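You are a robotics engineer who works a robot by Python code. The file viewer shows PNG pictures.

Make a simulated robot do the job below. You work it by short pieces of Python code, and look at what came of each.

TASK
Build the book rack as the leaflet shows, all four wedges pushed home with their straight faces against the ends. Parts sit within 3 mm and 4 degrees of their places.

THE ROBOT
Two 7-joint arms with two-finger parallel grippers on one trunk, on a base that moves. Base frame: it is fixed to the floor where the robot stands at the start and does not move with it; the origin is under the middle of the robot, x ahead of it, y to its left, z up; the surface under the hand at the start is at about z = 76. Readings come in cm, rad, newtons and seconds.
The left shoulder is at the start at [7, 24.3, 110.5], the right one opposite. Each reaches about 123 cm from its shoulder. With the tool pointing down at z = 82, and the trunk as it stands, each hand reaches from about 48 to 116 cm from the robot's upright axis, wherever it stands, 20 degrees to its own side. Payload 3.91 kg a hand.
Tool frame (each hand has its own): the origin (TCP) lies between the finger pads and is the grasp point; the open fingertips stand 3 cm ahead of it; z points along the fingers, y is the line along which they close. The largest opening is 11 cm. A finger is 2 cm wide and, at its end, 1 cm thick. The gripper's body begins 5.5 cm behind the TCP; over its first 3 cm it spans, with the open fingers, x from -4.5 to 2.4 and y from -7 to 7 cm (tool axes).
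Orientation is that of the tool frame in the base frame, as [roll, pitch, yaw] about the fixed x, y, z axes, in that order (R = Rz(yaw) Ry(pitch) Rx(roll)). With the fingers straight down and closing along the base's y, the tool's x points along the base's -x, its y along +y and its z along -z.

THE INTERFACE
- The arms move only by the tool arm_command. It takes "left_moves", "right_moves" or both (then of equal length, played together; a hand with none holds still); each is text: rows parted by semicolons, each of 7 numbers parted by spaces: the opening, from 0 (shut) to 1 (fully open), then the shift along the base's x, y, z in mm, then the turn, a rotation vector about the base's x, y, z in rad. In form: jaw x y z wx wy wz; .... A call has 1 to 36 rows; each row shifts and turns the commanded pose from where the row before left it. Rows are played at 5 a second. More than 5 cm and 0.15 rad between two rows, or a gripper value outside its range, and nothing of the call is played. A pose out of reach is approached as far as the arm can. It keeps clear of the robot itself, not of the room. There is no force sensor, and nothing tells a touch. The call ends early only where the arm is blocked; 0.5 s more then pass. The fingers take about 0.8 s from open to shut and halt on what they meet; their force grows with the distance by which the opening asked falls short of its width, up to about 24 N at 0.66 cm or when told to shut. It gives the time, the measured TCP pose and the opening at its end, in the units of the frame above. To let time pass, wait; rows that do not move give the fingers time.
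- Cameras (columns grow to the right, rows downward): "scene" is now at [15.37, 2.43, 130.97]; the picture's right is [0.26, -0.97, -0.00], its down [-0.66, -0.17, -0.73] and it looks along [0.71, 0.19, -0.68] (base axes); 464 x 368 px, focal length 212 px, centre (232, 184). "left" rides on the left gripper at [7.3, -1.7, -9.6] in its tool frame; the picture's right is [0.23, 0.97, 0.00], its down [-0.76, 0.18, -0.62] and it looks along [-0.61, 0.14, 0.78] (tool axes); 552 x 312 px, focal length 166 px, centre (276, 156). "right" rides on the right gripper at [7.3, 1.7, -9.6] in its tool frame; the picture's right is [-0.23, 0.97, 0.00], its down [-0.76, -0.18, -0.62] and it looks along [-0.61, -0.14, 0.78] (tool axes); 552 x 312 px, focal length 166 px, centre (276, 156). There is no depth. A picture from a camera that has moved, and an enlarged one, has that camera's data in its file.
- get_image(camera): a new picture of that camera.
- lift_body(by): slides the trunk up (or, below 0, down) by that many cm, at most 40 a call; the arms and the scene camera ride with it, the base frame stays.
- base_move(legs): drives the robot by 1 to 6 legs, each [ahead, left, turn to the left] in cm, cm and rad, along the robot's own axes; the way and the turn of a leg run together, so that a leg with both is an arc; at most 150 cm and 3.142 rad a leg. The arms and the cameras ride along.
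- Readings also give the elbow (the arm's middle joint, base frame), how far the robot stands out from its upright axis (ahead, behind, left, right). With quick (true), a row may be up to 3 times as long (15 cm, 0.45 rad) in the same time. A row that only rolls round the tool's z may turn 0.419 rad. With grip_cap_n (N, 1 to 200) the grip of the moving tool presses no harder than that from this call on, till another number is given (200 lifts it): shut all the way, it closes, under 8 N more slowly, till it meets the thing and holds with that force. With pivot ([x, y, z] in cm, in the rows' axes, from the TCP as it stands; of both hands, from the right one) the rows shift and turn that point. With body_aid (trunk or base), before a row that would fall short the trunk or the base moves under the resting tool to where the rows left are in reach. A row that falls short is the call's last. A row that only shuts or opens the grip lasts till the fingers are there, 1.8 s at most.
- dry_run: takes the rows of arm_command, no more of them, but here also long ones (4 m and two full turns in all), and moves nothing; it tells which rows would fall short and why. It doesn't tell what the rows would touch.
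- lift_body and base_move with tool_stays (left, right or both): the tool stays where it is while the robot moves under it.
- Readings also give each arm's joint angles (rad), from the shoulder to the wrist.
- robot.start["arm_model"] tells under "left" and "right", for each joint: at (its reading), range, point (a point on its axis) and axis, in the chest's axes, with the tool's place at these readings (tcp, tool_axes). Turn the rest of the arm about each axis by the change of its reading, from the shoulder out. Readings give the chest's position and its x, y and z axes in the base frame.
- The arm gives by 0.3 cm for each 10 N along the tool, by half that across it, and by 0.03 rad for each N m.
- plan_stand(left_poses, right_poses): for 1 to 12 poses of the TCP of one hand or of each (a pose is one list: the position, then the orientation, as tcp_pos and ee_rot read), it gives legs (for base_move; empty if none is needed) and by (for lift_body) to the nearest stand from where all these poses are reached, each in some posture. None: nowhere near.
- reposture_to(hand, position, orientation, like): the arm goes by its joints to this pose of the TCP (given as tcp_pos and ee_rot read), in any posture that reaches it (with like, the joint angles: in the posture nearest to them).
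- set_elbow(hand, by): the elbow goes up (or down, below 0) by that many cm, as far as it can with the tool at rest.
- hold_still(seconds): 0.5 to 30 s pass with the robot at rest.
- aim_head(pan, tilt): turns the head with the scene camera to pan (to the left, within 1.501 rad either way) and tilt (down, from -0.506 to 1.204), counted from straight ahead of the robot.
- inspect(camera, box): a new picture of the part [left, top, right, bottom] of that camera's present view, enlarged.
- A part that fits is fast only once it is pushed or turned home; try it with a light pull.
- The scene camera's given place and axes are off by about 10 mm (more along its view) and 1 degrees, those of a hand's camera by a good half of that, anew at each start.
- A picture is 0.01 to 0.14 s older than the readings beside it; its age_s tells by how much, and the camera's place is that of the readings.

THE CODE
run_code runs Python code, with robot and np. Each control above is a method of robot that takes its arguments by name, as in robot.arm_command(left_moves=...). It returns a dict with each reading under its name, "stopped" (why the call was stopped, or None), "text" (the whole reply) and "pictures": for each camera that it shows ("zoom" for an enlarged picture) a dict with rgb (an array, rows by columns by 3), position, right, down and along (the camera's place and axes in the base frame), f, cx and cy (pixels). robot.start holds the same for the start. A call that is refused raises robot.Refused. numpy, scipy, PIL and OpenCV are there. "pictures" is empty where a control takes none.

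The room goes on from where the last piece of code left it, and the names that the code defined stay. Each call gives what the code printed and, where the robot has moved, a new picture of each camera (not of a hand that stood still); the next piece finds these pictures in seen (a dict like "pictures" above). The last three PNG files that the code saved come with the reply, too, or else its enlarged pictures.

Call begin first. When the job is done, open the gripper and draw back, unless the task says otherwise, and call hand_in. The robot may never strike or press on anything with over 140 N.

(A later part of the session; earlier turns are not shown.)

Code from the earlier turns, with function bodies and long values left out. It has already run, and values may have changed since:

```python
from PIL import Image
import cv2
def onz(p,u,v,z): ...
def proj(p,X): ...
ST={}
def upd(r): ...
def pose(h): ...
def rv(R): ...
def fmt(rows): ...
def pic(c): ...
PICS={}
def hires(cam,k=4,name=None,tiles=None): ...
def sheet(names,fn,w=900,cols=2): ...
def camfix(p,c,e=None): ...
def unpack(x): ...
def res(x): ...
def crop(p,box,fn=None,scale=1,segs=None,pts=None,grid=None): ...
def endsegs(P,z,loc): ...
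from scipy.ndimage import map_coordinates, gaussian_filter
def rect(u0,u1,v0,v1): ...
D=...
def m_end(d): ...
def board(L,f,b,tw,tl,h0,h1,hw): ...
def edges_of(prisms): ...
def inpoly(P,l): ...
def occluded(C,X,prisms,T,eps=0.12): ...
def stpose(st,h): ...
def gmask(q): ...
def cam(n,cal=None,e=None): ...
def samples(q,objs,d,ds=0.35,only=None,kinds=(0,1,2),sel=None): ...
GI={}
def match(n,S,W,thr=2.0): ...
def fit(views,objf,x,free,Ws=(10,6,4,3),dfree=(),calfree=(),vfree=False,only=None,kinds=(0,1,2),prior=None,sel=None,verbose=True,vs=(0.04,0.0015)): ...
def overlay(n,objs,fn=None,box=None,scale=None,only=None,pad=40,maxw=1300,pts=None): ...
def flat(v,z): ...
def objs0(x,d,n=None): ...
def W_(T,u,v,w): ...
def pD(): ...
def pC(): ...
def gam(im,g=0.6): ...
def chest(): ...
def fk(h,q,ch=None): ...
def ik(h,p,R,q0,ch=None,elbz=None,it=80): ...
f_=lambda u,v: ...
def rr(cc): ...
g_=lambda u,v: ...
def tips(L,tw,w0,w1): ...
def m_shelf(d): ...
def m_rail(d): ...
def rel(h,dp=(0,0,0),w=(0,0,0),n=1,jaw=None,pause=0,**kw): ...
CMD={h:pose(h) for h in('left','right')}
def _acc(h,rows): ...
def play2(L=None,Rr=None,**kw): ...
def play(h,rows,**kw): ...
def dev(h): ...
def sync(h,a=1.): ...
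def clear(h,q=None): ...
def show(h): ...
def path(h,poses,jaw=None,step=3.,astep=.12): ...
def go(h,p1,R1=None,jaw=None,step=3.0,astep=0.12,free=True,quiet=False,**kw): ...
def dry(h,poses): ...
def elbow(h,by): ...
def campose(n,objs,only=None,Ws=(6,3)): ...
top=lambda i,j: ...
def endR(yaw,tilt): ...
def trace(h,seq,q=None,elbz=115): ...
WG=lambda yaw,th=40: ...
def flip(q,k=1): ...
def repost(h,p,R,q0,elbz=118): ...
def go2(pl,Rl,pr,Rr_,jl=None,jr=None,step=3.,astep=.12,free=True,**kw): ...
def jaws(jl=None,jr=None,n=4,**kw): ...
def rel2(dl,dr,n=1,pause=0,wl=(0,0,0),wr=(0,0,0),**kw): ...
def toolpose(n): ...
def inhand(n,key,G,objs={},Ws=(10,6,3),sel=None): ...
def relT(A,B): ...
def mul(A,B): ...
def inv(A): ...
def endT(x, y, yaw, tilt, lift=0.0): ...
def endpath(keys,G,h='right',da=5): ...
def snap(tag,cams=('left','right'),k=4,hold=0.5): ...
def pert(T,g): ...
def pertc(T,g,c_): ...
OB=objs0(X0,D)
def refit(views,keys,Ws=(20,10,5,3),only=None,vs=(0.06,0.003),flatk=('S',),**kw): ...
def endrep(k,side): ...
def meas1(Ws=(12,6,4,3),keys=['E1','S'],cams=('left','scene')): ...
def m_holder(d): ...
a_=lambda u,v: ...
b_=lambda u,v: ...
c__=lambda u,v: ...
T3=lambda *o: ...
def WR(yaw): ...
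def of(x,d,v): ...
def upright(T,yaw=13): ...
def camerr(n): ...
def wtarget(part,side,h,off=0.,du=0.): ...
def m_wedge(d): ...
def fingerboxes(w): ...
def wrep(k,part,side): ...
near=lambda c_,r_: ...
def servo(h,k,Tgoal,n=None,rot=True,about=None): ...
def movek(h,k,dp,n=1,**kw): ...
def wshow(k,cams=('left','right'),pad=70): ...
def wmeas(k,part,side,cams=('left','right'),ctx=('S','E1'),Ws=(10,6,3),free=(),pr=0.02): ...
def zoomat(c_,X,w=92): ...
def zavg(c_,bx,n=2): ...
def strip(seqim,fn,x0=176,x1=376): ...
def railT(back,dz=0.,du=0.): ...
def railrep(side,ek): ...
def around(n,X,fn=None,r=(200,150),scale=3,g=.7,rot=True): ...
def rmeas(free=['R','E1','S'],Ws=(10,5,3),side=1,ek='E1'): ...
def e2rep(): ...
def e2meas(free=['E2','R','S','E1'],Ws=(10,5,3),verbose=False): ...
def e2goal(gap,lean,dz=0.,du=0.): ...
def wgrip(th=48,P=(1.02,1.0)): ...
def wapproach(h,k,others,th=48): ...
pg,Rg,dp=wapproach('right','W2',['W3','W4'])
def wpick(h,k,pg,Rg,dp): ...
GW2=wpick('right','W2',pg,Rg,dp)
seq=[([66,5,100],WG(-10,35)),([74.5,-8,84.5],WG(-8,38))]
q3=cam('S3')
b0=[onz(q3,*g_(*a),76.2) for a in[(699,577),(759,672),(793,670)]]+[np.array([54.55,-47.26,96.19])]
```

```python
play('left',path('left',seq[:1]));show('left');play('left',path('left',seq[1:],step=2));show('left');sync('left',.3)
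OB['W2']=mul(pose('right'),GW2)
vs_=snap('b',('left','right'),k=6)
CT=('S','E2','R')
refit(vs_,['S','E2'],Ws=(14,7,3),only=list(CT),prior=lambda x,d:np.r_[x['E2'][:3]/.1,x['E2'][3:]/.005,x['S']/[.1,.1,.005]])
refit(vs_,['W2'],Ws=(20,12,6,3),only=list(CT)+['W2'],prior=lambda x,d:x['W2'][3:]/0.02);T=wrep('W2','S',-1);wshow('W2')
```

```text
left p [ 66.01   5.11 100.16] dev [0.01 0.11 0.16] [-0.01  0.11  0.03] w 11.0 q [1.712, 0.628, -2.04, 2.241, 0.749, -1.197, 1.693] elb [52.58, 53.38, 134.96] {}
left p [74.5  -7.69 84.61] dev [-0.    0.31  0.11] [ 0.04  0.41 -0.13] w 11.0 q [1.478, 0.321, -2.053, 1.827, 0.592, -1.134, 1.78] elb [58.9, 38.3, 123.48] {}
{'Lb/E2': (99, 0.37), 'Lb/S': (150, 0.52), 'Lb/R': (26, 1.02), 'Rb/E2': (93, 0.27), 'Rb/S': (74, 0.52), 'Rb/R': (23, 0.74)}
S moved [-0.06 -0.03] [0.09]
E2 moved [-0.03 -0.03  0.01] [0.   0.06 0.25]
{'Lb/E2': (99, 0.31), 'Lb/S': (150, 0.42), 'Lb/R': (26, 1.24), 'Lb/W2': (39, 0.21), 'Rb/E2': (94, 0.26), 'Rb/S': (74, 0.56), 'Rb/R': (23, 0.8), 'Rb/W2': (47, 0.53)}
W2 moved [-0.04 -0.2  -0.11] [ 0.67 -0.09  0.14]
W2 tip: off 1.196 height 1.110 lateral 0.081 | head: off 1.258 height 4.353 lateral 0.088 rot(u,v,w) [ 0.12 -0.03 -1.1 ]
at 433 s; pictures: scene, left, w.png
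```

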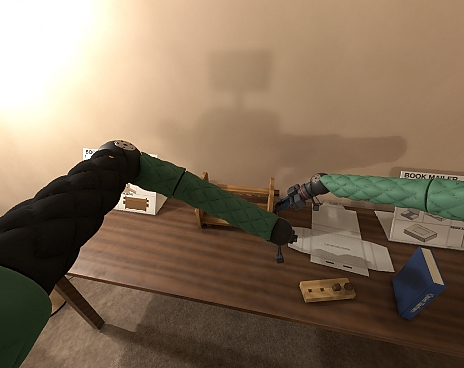

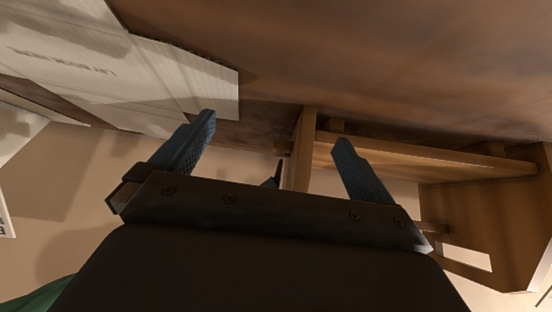

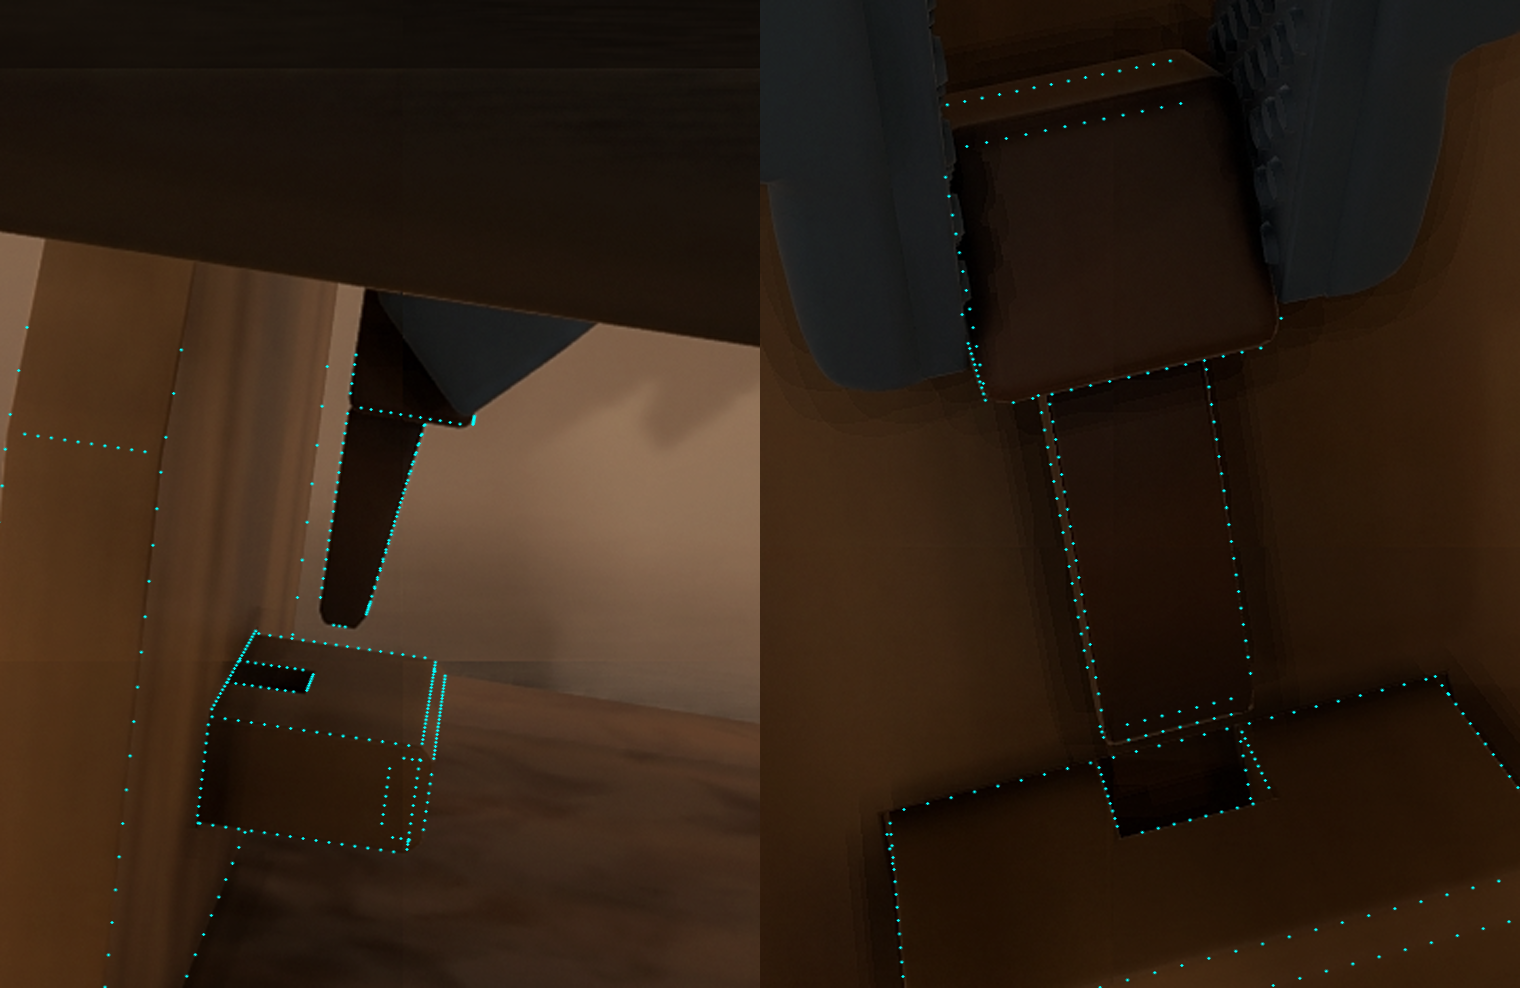

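```python
def wshow(k,cams=('left','right'),fn='w.png'):
    ims=[]
    for c_ in cams:
        n=c_[0].upper()+'b';c0=proj(cam(n),W_(OB[k],.6,-1.3,0))[0];im=overlay(n,OB,None,box=[*(c0-[200,260]),*(c0+[200,260])],scale=1.9)
        ims.append(gam(im,.55 if im.mean()<60 else .8))
    h_=min(i.shape[0] for i in ims);Image.fromarray(np.hstack([i[:h_][::-1,::-1] for i in ims])).save(fn)
refit(vs_,['W2'],Ws=(24,12,6,3),only=list(CT)+['W2'],dfree=['k_h'],prior=lambda x,d:x['W2'][3:]/0.02,verbose=False);print(D['k_h']);T=wrep('W2','S',-1)
def walign(h,k,part,side,ctx,hgt=.3,tol=.04,n=4):
    servo(h,k,wtarget(part,side,D['b_L']+hgt+.15,0.2));T=wmeas(k,part,side,ctx=ctx,Ws=(16,8,4,3))
    for i in range(n):
        tip=W_(T,0,-D['b_L'],0)
        if abs(tip[2])<tol and 0.05<tip[0]<0.32 and tip[1]<hgt+.1: break
        d_=wtarget(part,side,0)[1]@np.array([.17-tip[0],hgt-.1-tip[1],-tip[2]])*.7
        movek(h,k,d_);T=wmeas(k,part,side,ctx=ctx)
    return T
T=walign('right','W2','S',-1,CT);wshow('W2')
```

```text
W2 moved [ 0.    0.01 -0.01] [-0.36 -0.    0.29]
2.0297546586297233
W2 tip: off 1.208 height 1.094 lateral 0.082 | head: off 1.250 height 4.337 lateral 0.089 rot(u,v,w) [ 0.13  0.27 -0.73]
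right p [89.88 -8.41 87.25] dev [-0.03 -0.01  0.09] [ 0.16 -0.15  0.13] w 2.07 q [1.428, 0.581, -1.904, 1.33, 2.419, -0.719, -1.34] elb [53.64, -51.14, 122.4] {}
W2 moved [-0.19  0.09 -0.08] [ 0.09 -0.06  0.24]
W2 tip: off -0.059 height 0.417 lateral 0.111 | head: off -0.064 height 3.660 lateral 0.126 rot(u,v,w) [0.26 0.31 0.09]
right p [89.86 -8.73 87.13] dev [-0.12 -0.17  0.12] [ 0.22 -0.11  0.17] w 2.07 q [1.426, 0.583, -1.901, 1.328, 2.419, -0.721, -1.344] elb [53.58, -51.05, 122.19] {}
W2 moved [0.04 0.04 0.07] [0.66 0.08 0.26]
W2 tip: off 0.172 height 0.364 lateral 0.097 | head: off 0.205 height 3.607 lateral 0.108 rot(u,v,w) [ 0.18  0.57 -0.58]
right p [89.93 -8.63 86.89] dev [-0.12 -0.07 -0.  ] [ 0.22 -0.11  0.17] w 2.07 q [1.422, 0.579, -1.899, 1.321, 2.419, -0.724, -1.347] elb [53.51, -50.97, 122.01] {}
W2 moved [-0.11 -0.05 -0.06] [ 0.3  -0.43  0.92]
W2 tip: off 0.124 height 0.082 lateral 0.112 | head: off 0.175 height 3.325 lateral 0.146 rot(u,v,w) [ 0.6   1.49 -0.88]
right p [89.97 -8.64 87.13] dev [-0.16 -0.05  0.15] [ 0.22 -0.11  0.17] w 2.07 q [1.424, 0.581, -1.899, 1.323, 2.419, -0.724, -1.346] elb [53.51, -51.19, 122.23] {}
W2 moved [ 0.01 -0.01  0.05] [-0.31  0.52  0.76]
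W2 tip: off 0.162 height 0.364 lateral 0.101 | head: off 0.195 height 3.607 lateral 0.104 rot(u,v,w) [ 0.07  2.24 -0.58]
right p [90.13 -8.7  86.96] dev [-0.07 -0.1   0.1 ] [ 0.22 -0.11  0.17] w 2.07 q [1.419, 0.579, -1.895, 1.316, 2.419, -0.728, -1.349] elb [53.49, -51.07, 121.98] {}
W2 moved [ 0.08 -0.02  0.12] [-0.56 -0.25 -0.73]
W2 tip: off 0.269 height 0.318 lateral -0.180 | head: off 0.270 height 3.561 lateral -0.161 rot(u,v,w) [ 0.33  1.52 -0.01]
at 439 s; pictures: scene, right, w.png
```

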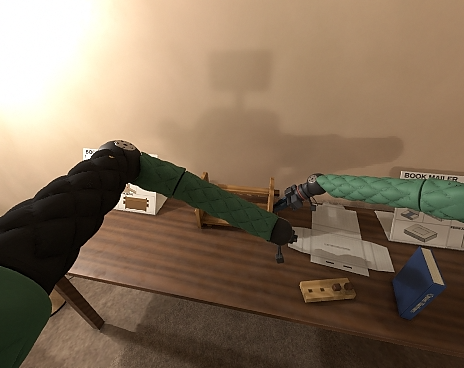

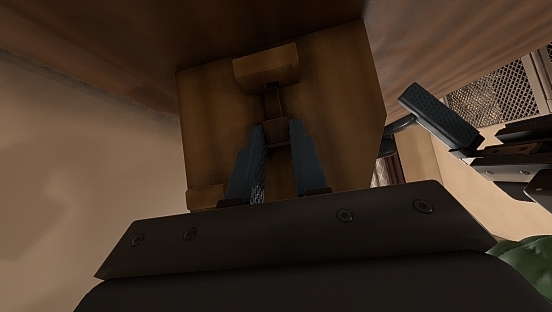

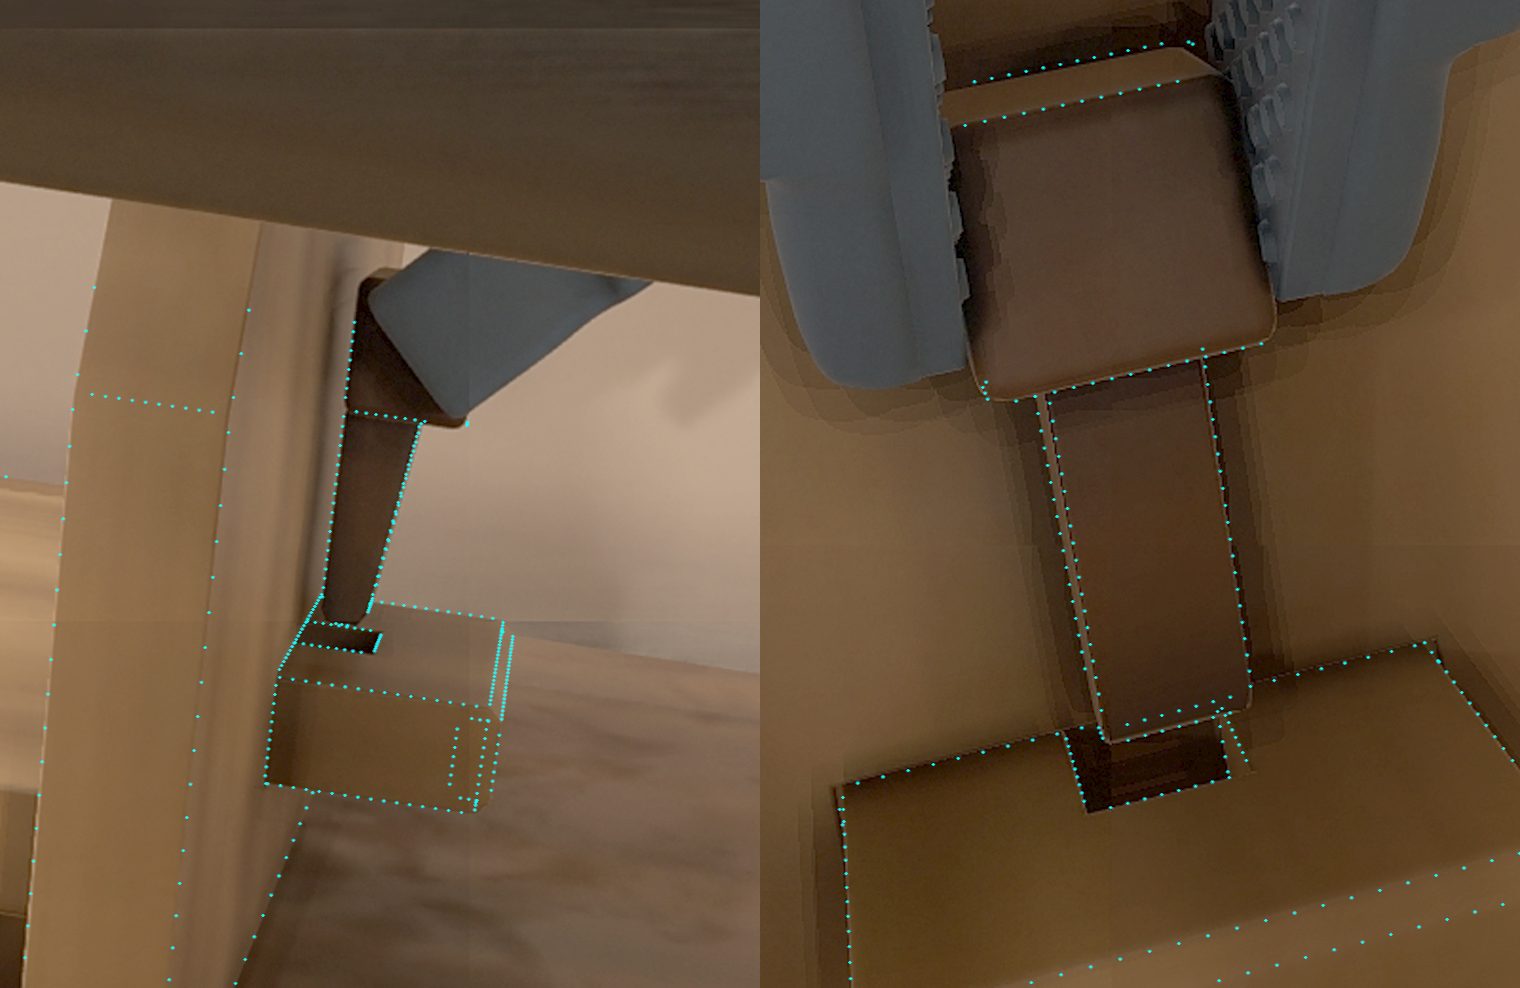

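```python
def match(n,S,W,thr=1.2):
    if n not in GI or GI[n][0] is not PICS[n]['rgb']:
        if len(GI)>12: GI.pop(next(iter(GI)))
        GI[n]=(PICS[n]['rgb'],cv2.GaussianBlur(np.log(PICS[n]['rgb'].astype(np.float32)+12)*100,(0,0),1.0))
    im=GI[n][1]
    for s_ in S:
        nr=np.c_[-s_['tg'][:,1],s_['tg'][:,0]];off=np.arange(-W-1.5,W+1.6,0.5);al=np.arange(-6,6.1,2)
        Pp=s_['uv'][:,None,None,:]+nr[:,None,None,:]*off[None,:,None,None]+s_['tg'][:,None,None,:]*al[None,None,:,None]-0.5
        pr=np.stack([map_coordinates(im[...,ch],[Pp[...,1],Pp[...,0]],order=1,mode='nearest').mean(2) for ch in range(3)],-1)
        g=np.linalg.norm(pr[:,4:]-pr[:,:-4],axis=2)/2/1.7;o=off[2:-2]
        pk=np.zeros_like(g);pk[:,1:-1]=g[:,1:-1]*((g[:,1:-1]>=g[:,2:])&(g[:,1:-1]>g[:,:-2]))
        i=np.argmax(np.minimum(pk,15)*np.exp(-0.5*(o/(0.8*W))**2),1);i=np.clip(i,1,len(o)-2);r_=np.arange(len(i))
        a,b,cc=g[r_,i-1],g[r_,i],g[r_,i+1];dd=np.clip((a-cc)/(2*(a-2*b+cc)-1e-9),-1,1)*0.5
        s_['m']=s_['uv']+nr*(o[i]+dd)[:,None];s_['n']=nr;s_['w']=np.where(pk[r_,i]>thr,np.minimum(b/5,1),0)
    return S
def camT(n): q=cam(n);return (q['position'],np.c_[q['right'],q['down'],q['along']])
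GC={}
def wmeas2(h,k,part,side,ctx,setG=False):
    vs_=snap('b',('left','right'),k=6);n=h[0].upper()+'b'
    if k in GC and not setG: OB[k]=mul(camT(n),GC[k])
    fit(vs_,lambda x,d,v:OB,{},[],Ws=(24,16,10,5),vfree=True,vs=(0.15,0.004),only=list(ctx),verbose=False)
    if k in GC and not setG: OB[k]=mul(camT(n),GC[k])
    T0=wrep(k,part,side)
    refit(vs_,[k],Ws=(6,3),only=list(ctx)+[k],vs=(0.15,0.004),verbose=False,prior=lambda x,d:x[k][3:]/0.01)
    if setG or k not in GC: GC[k]=relT(camT(n),OB[k])
    return wrep(k,part,side)
D['k_h']=1.97
GC['W2']=relT(camT('Rb'),OB['W2'])
T=wmeas2('right','W2','S',-1,CT)
def wtrim(h,k,part,side,ctx,T,hgt=.25,tol=.04,n=4):
    for i in range(n):
        tip=W_(T,0,-D['b_L'],0)
        if abs(tip[2])<tol and 0.05<tip[0]<0.32 and tip[1]<hgt+.15: break
        d_=wtarget(part,side,0)[1]@np.array([.17-tip[0],hgt-tip[1],-tip[2]])*.7
        movek(h,k,d_);T=wmeas2(h,k,part,side,ctx)
    return T
T=wtrim('right','W2','S',-1,CT,T);wshow('W2')
```

```text
W2 tip: off 0.270 height 0.313 lateral -0.185 | head: off 0.269 height 3.556 lateral -0.168 rot(u,v,w) [0.31 1.53 0.03]
W2 moved [-0.01 -0.01  0.01] [ 0.12 -0.09 -0.1 ]
W2 tip: off 0.273 height 0.321 lateral -0.188 | head: off 0.278 height 3.564 lateral -0.165 rot(u,v,w) [ 0.4   1.43 -0.09]
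right p [89.97 -8.59 86.97] dev [-0.1  -0.07  0.16] [ 0.22 -0.11  0.17] w 2.07 q [1.421, 0.579, -1.895, 1.319, 2.417, -0.724, -1.346] elb [53.49, -51.07, 121.98] {}
W2 tip: off 0.185 height 0.329 lateral -0.079 | head: off 0.183 height 3.572 lateral -0.063 rot(u,v,w) [0.29 1.55 0.05]
W2 moved [-0.   -0.01  0.01] [ 0.14 -0.   -0.04]
W2 tip: off 0.186 height 0.339 lateral -0.079 | head: off 0.192 height 3.582 lateral -0.063 rot(u,v,w) [ 0.29  1.51 -0.09]
right p [89.8  -8.69 86.89] dev [-0.21 -0.18  0.14] [ 0.22 -0.11  0.17] w 2.07 q [1.419, 0.581, -1.895, 1.323, 2.416, -0.723, -1.346] elb [53.57, -50.86, 122.11] {}
W2 tip: off 0.196 height 0.242 lateral 0.019 | head: off 0.193 height 3.485 lateral 0.035 rot(u,v,w) [0.3  1.54 0.06]
W2 moved [ 0.01 -0.01  0.01] [ 0.12  0.12 -0.05]
W2 tip: off 0.200 height 0.249 lateral 0.020 | head: off 0.203 height 3.493 lateral 0.030 rot(u,v,w) [ 0.17  1.49 -0.06]
at 441 s; pictures: scene, w.png
```

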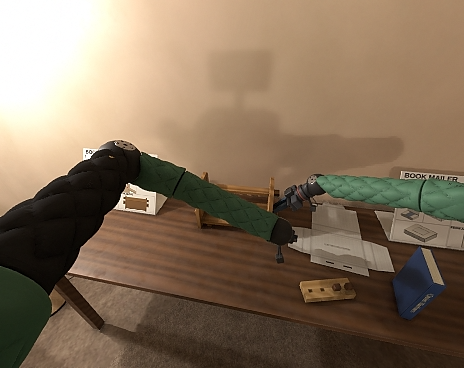

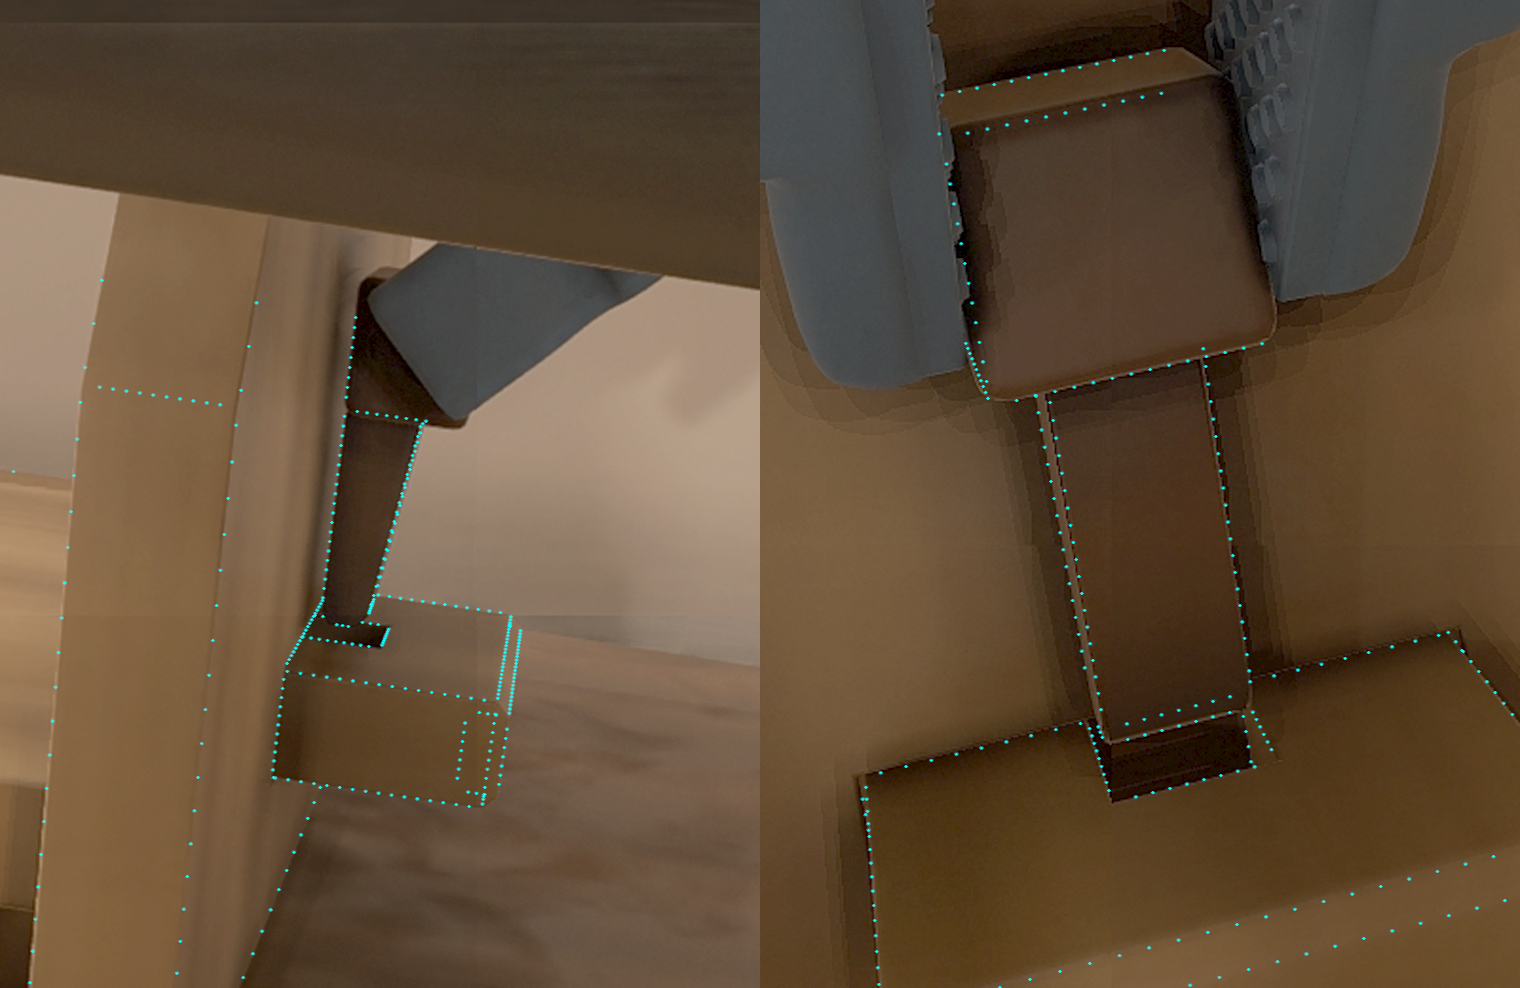

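```python
movek('right','W2',[0,0,-.6],n=3);T=wmeas2('right','W2','S',-1,CT);wshow('W2')
```

```text
right p [89.86 -8.41 86.34] dev [-0.15  0.1   0.19] [ 0.22 -0.11  0.17] w 2.07 q [1.41, 0.578, -1.892, 1.316, 2.414, -0.723, -1.351] elb [53.44, -50.57, 121.68] {}
W2 tip: off 0.079 height -0.296 lateral 0.024 | head: off 0.077 height 2.947 lateral 0.042 rot(u,v,w) [0.31 1.54 0.04]
W2 moved [-0.   -0.02  0.01] [ 0.22 -0.08 -0.12]
W2 tip: off 0.079 height -0.279 lateral 0.020 | head: off 0.090 height 2.964 lateral 0.043 rot(u,v,w) [ 0.4   1.42 -0.18]
at 443 s; pictures: scene, right, w.png
```

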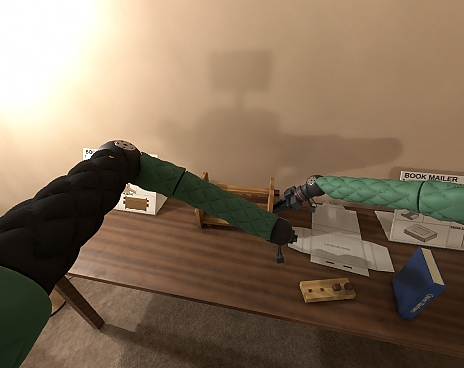

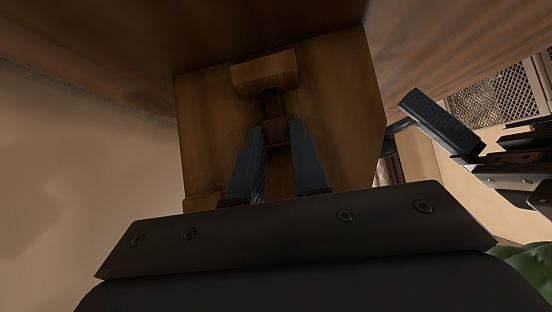

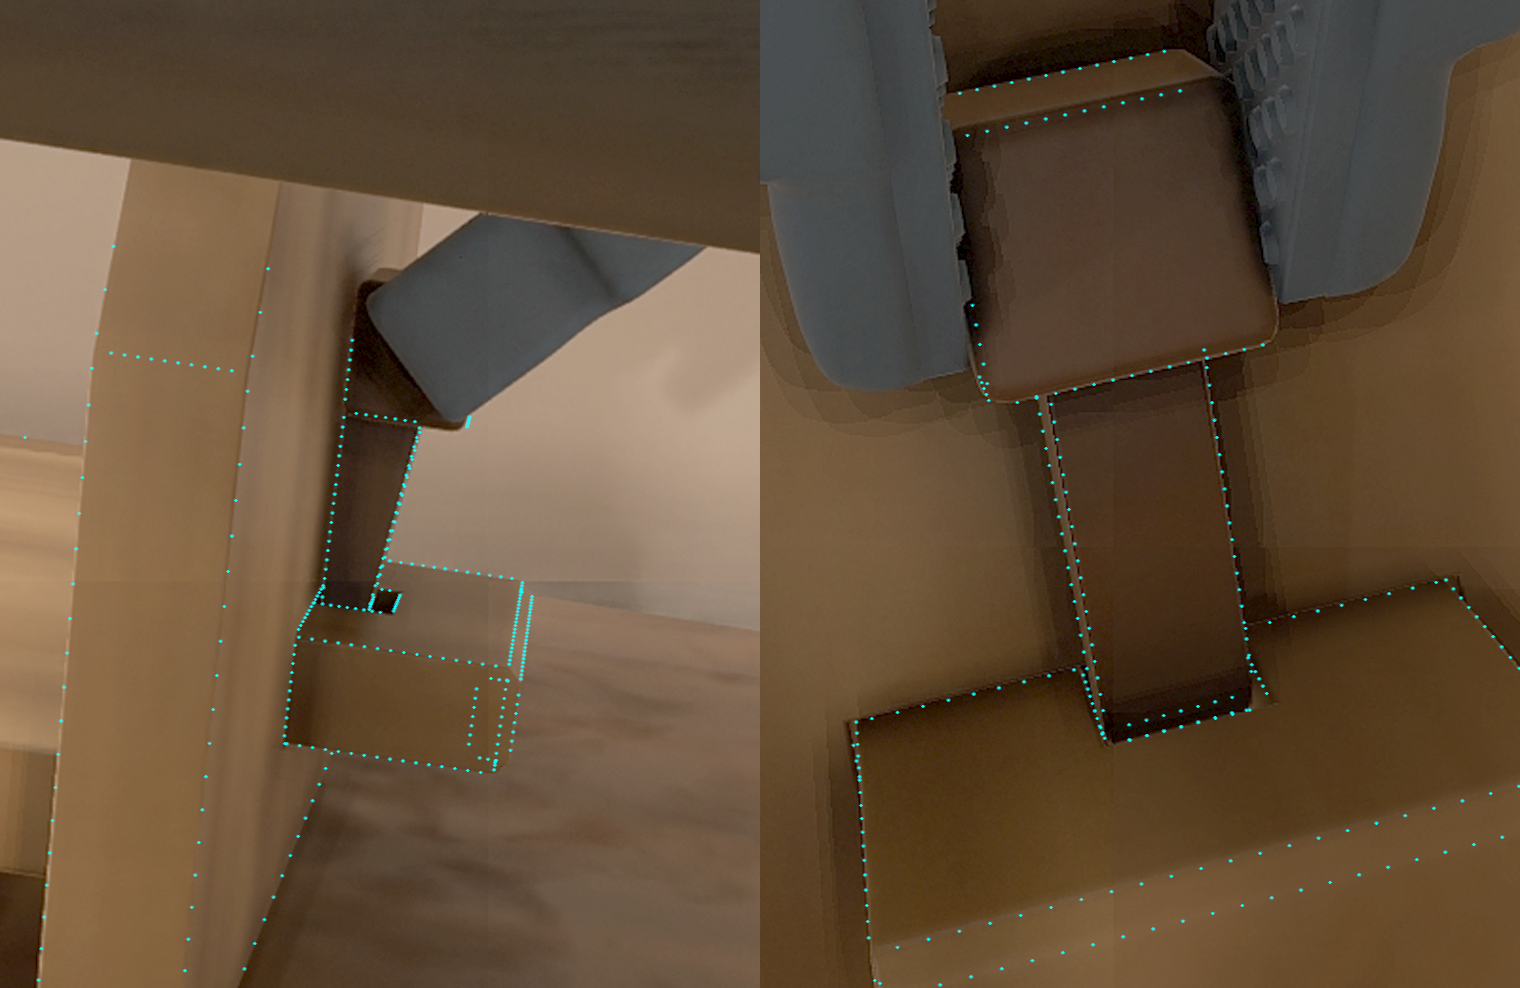

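```python
movek('right','W2',[0,0.02,-2.4],n=10);T=wmeas2('right','W2','S',-1,CT)
hh=T[0][1]
movek('right','W2',[0,0.03,-hh],n=3);T=wmeas2('right','W2','S',-1,CT);wshow('W2',fn='w0.png')
movek('right','W2',[0,0,-.5],n=3);T=wmeas2('right','W2','S',-1,CT);wshow('W2')
```

```text
right p [89.96 -8.45 83.75] dev [-0.05  0.04  0.  ] [ 0.22 -0.11  0.17] w 2.07 q [1.377, 0.562, -1.89, 1.279, 2.426, -0.719, -1.388] elb [53.24, -50.11, 120.15] {}
W2 tip: off 0.062 height -2.895 lateral -0.047 | head: off 0.066 height 0.348 lateral -0.033 rot(u,v,w) [ 0.24  1.62 -0.07]
W2 moved [-0.   -0.03  0.02] [ 0.32 -0.08  0.  ]
W2 tip: off 0.067 height -2.871 lateral -0.051 | head: off 0.090 height 0.372 lateral -0.034 rot(u,v,w) [ 0.32  1.62 -0.39]
right p [89.84 -8.46 83.55] dev [-0.17  0.    0.17] [ 0.22 -0.11  0.17] w 2.07 q [1.374, 0.56, -1.888, 1.278, 2.424, -0.717, -1.389] elb [53.73, -49.97, 119.67] {}
W2 tip: off 0.033 height -3.105 lateral -0.046 | head: off 0.036 height 0.138 lateral -0.033 rot(u,v,w) [ 0.24  1.62 -0.05]
W2 moved [ 0.03 -0.02  0.03] [ 0.2 -0.1 -0. ]
W2 tip: off 0.035 height -3.076 lateral -0.085 | head: off 0.049 height 0.167 lateral -0.065 rot(u,v,w) [ 0.34  1.62 -0.25]
right p [90.06 -8.5  83.44] dev [ 0.05 -0.04  0.56] [ 0.57 -0.04  0.2 ] w 2.07 q [1.365, 0.559, -1.88, 1.269, 2.429, -0.724, -1.398] elb [53.4, -50.07, 119.1] {}
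W2 tip: off 0.000 height -3.200 lateral -0.040 | head: off 0.025 height 0.044 lateral -0.033 rot(u,v,w) [ 0.13  1.65 -0.44]
W2 moved [-0.01 -0.02  0.04] [-0.01 -0.04 -0.01]
W2 tip: off 0.019 height -3.164 lateral -0.034 | head: off 0.044 height 0.079 lateral -0.025 rot(u,v,w) [ 0.17  1.63 -0.44]
at 448 s; pictures: scene, right, w0.png, w.png
```

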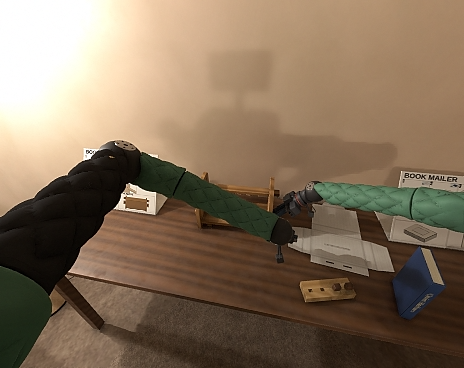

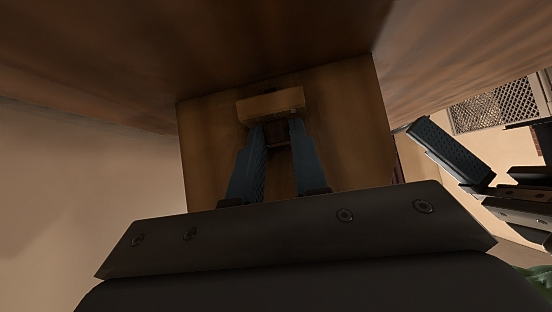

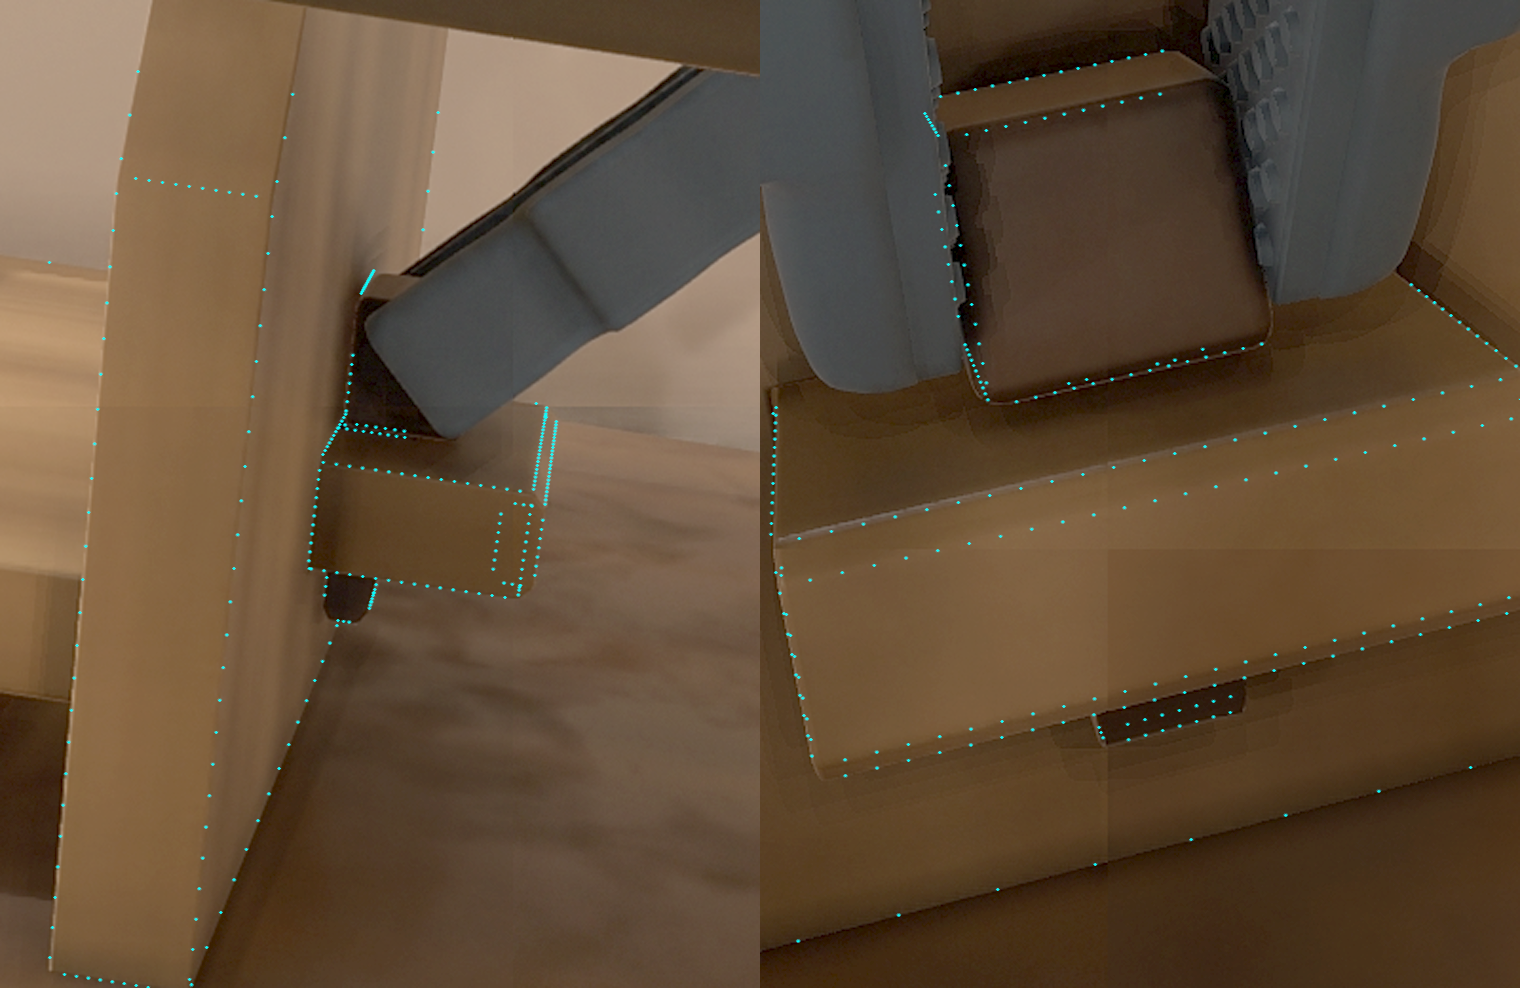

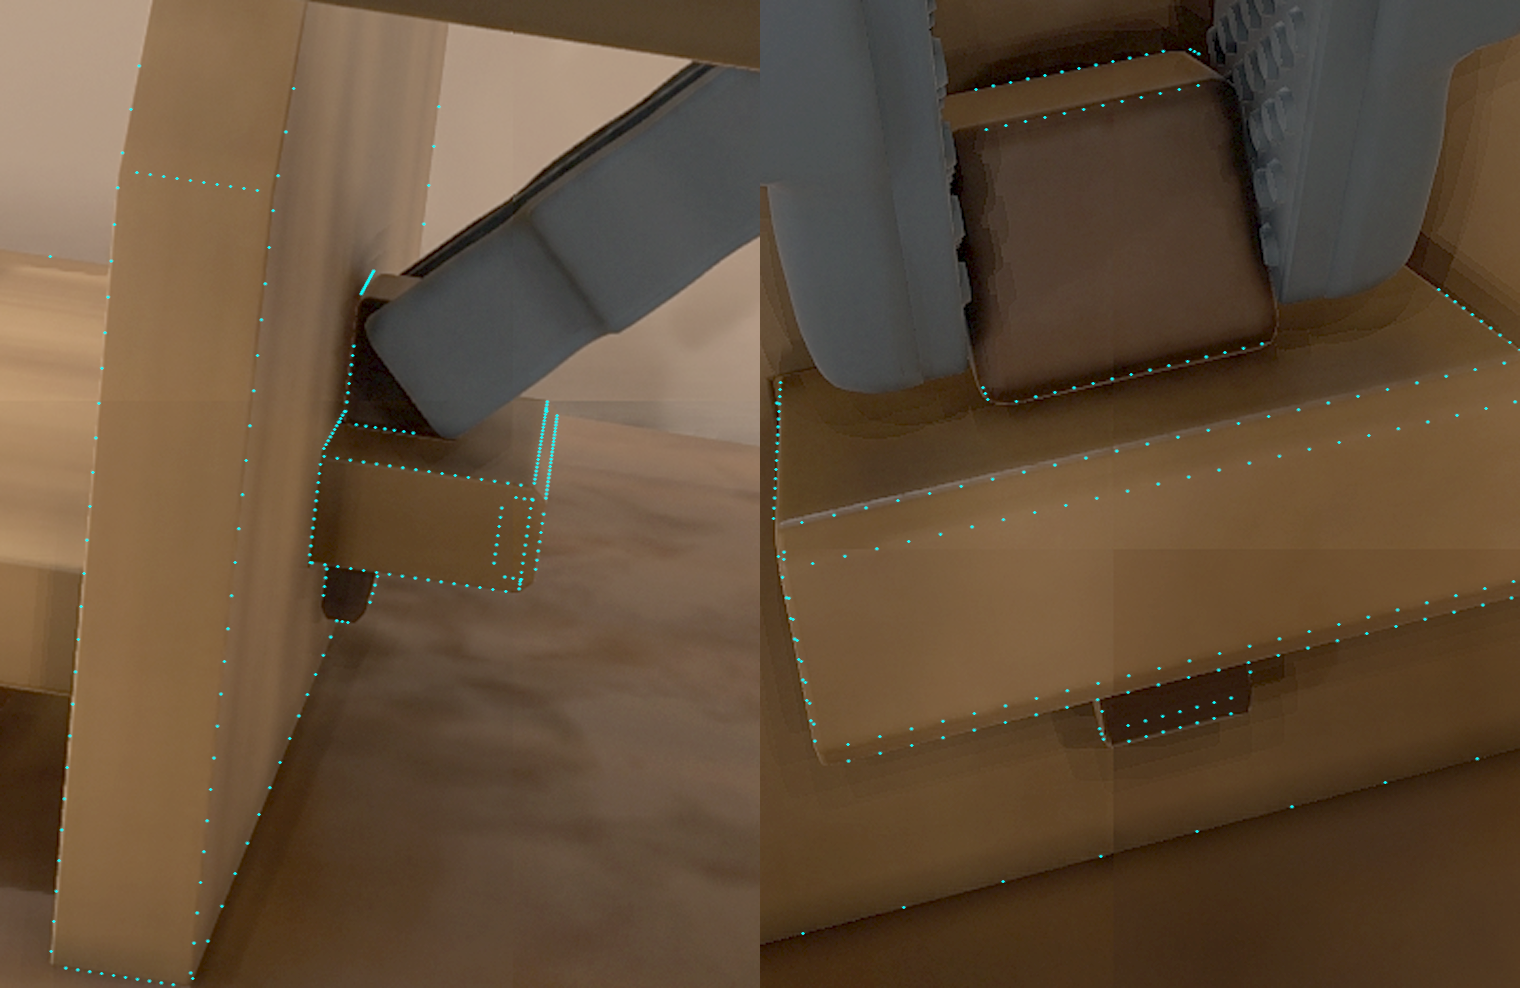

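```python
def safe(h,poses,jaw=None,chunk=4,step=2.5,astep=.1,lim=5.5):
    rows=path(h,poses,jaw,step,astep);worst=99
    for i in range(0,len(rows),chunk):
        play(h,rows[i:i+chunk]);c_=clear(h)['book'];worst=min(worst,c_)
        if c_<lim and ST[h+'_elbow'][2]<122: elbow(h,8)
    show(h);sync(h,.3);print('least book clearance',worst)
def wrelease(h):
    rel(h,[0,0,.4],n=2,pause=1);jaws(*((3.5/11,None) if h=='left' else (None,3.5/11)),4)
    rel(h,-CMD[h][1][:,2]*5,n=4)
wrelease('right')
go('left',[66,0,98],WG(-8,38));go('left',[66,18,102],WG(-15,35))
safe('right',[([84,-17,97],WG(90,22)),([72,-22,100],WG(50,15)),([62,-27,98],WG(13,28))])
pg,Rg,dp=wapproach('right','W3',['W4'])
```

```text
right p [89.93 -8.66 83.41] dev [-0.08 -0.2   0.13] [-0.01 -0.18  0.21] w 3.49 q [1.372, 0.562, -1.887, 1.279, 2.417, -0.717, -1.384] elb [53.48, -50.0, 119.6] {}
left p [65.86 -0.16 98.06] dev [-0.14 -0.16  0.06] [ 0.04 -0.22  0.34] w 11.0 q [1.662, 0.508, -2.035, 2.197, 0.668, -1.276, 1.82] elb [55.88, 47.66, 133.07] {}
left p [ 65.85  17.95 101.99] dev [-0.15 -0.05 -0.01] [0.07 0.15 0.03] w 11.0 q [1.833, 0.92, -2.15, 2.314, 0.771, -1.005, 1.424] elb [41.76, 65.43, 137.03] {}
right p [ 61.87 -27.09  98.1 ] dev [-0.13 -0.09  0.1 ] [ 0.24 -0.02 -0.18] w 3.49 q [1.717, 1.129, -2.112, 2.328, 0.833, -1.005, 1.22] elb [33.09, -71.62, 133.06] {}
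least book clearance 19.0
right p [ 56.13 -28.02  90.58] dev [-0.13 -0.03 -0.  ] [0.05 0.06 0.17] w 3.24 q [1.428, 1.225, -2.14, 2.412, 0.028, -0.96, 1.59] elb [27.81, -74.4, 125.28] {}
right p [ 54.05 -28.4   84.6 ] dev [-0.04  0.09  0.01] [0.05 0.06 0.05] w 3.24 q [1.293, 1.199, -2.147, 2.356, -0.136, -0.956, 1.679] elb [28.08, -73.56, 122.57] {}
cam err [ 0.06 -0.01  0.01] [0.13 0.24 0.18]
at 468 s; pictures: scene, right, left, a.png
```

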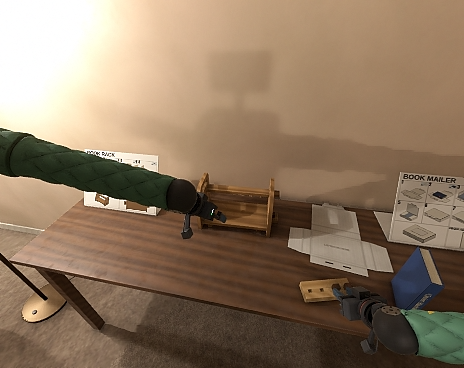

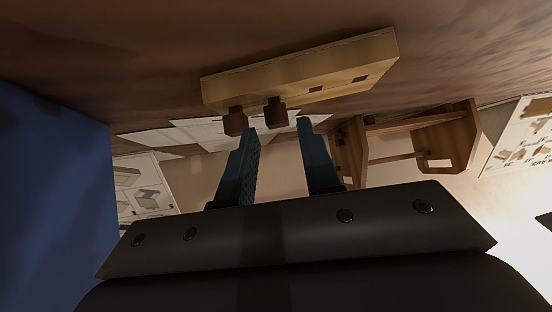

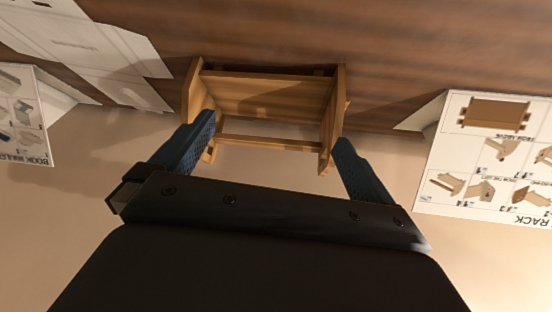

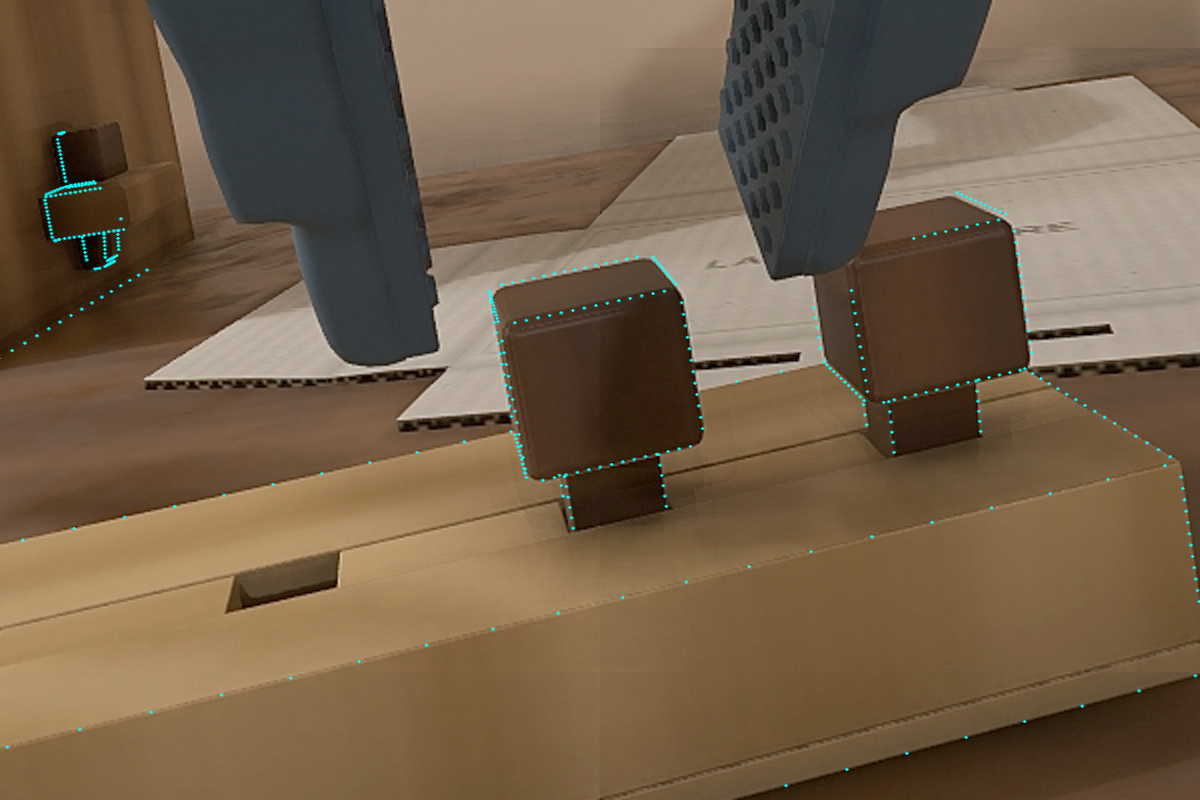

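```python
GW3=wpick('right','W3',pg,Rg,dp)
safe('right',[([62,-27,98],WG(13,28)),([72,-22,102],WG(50,15)),([86,-17,104],WG(90,22)),mul(wtarget('R',-1,7,4),inv(GW3))])
go('right',*mul(wtarget('R',-1,4.4,1.0),inv(GW3)),step=1.5)
seq=[([68,-4,102],WG(-5,35)),([77,-10.5,93.5],WG(2,44))]
if dry('left',seq): play('left',path('left',seq,step=2));show('left');sync('left',.3)
OB['W3']=mul(pose('right'),GW3)
vs_=snap('b',('left','right','scene'),k=4)
refit(vs_,['S','E2','R'],Ws=(14,7,3),only=['S','E1','E2','R'],prior=lambda x,d:np.r_[x['E2'][:3]/.1,x['E2'][3:]/.005,x['R'][:3]/.1,x['R'][3:]/.005,x['S']/[.1,.1,.005]]);e2rep()
vs_=snap('b',('left','right'),k=6)
fit(vs_,lambda x,d,v:OB,{},[],Ws=(24,16,10,5),vfree=True,vs=(0.15,0.004),only=list(CT),verbose=False)
OB['W3']=mul(camT('Rb'),GC['W2'])
refit(vs_,['W3'],Ws=(20,12,6,3),only=list(CT)+['W3'],prior=lambda x,d:x['W3'][3:]/0.02);T=wrep('W3','R',-1);GC['W3']=relT(camT('Rb'),OB['W3']);wshow('W3')
```

```text
right p [ 56.15 -28.11  82.55] dev [-0.08 -0.13 -0.03] [-0.03  0.21 -0.05] w 3.24 q [1.285, 1.152, -2.143, 2.293, -0.138, -0.937, 1.705] elb [30.01, -72.21, 121.83] {}
right p [ 56.12 -28.07  82.53] dev [-0.08 -0.05 -0.04] [0.06 0.17 0.05] w 2.1 q [1.285, 1.152, -2.143, 2.293, -0.136, -0.935, 1.705] elb [30.11, -72.55, 121.59] {}
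right p [ 58.17 -27.98  91.  ] dev [-0.03  0.04 -0.07] [0.16 0.25 0.29] w 2.1 q [1.428, 1.21, -2.112, 2.377, 0.068, -0.939, 1.573] elb [28.66, -73.48, 125.78] {}
right p [ 96.18 -12.9   99.74] dev [ 0.04 -0.18 -0.18] [0.3  0.   0.13] w 2.11 q [1.421, 0.609, -1.646, 1.22, 2.285, -0.979, -1.26] elb [52.66, -52.13, 123.65] {'wall': 7.9}
least book clearance 17.1
right p [96.14 -9.6  97.3 ] dev [-0.05  0.12 -0.02] [0.19 0.05 0.06] w 2.11 q [1.391, 0.567, -1.639, 1.203, 2.26, -0.949, -1.246] elb [53.83, -50.18, 122.02] {'wall': 7.8}
every row is in reach
left p [ 77.13 -10.38  93.57] dev [0.13 0.12 0.07] [-0.11  0.05 -0.06] w 11.0 q [1.573, 0.253, -2.019, 1.827, 0.641, -1.307, 1.927] elb [60.07, 34.39, 129.45] {}
{'Lb/E1': (264, 0.51), 'Lb/E2': (255, 0.4), 'Lb/S': (178, 0.78), 'Lb/R': (112, 0.43), 'Rb/E1': (64, 1.08), 'Rb/E2': (170, 0.45), 'Rb/S': (19, 0.76), 'Rb/R': (82, 0.46), 'Sb/E1': (198, 0.17), 'Sb/E2': (82, 0.53), 'Sb/S': (120, 0.29), 'Sb/R': (63, 1.18)}
S moved [0.15 0.06] [0.19]
E2 moved [0.1  0.05 0.06] [ 0.06 -0.04  0.05]
R moved [ 0.02 -0.02  0.  ] [-0.08  0.11  0.21]
shelf tip vs slot in E2: du 0.090 dz -0.054 gap -4.785 E2 rot [ 0.32 -0.01 -0.  ]
rail tip vs slot in E2: du 0.028 dz -0.046 gap to inner face -4.745 rot [-0.35 -0.11  0.03]
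{'Lb/E2': (255, 0.51), 'Lb/S': (168, 0.52), 'Lb/R': (110, 0.56), 'Lb/W3': (48, 0.4), 'Rb/E2': (166, 0.52), 'Rb/S': (19, 1.57), 'Rb/R': (82, 0.64), 'Rb/W3': (49, 0.6)}
W3 moved [-0.03  0.05 -0.01] [-0.18  0.21 -0.6 ]
W3 tip: off 1.299 height 1.170 lateral -0.050 | head: off 1.323 height 4.413 lateral -0.035 rot(u,v,w) [ 0.27  0.87 -0.42]
at 491 s; pictures: scene, right, left, w.png
```

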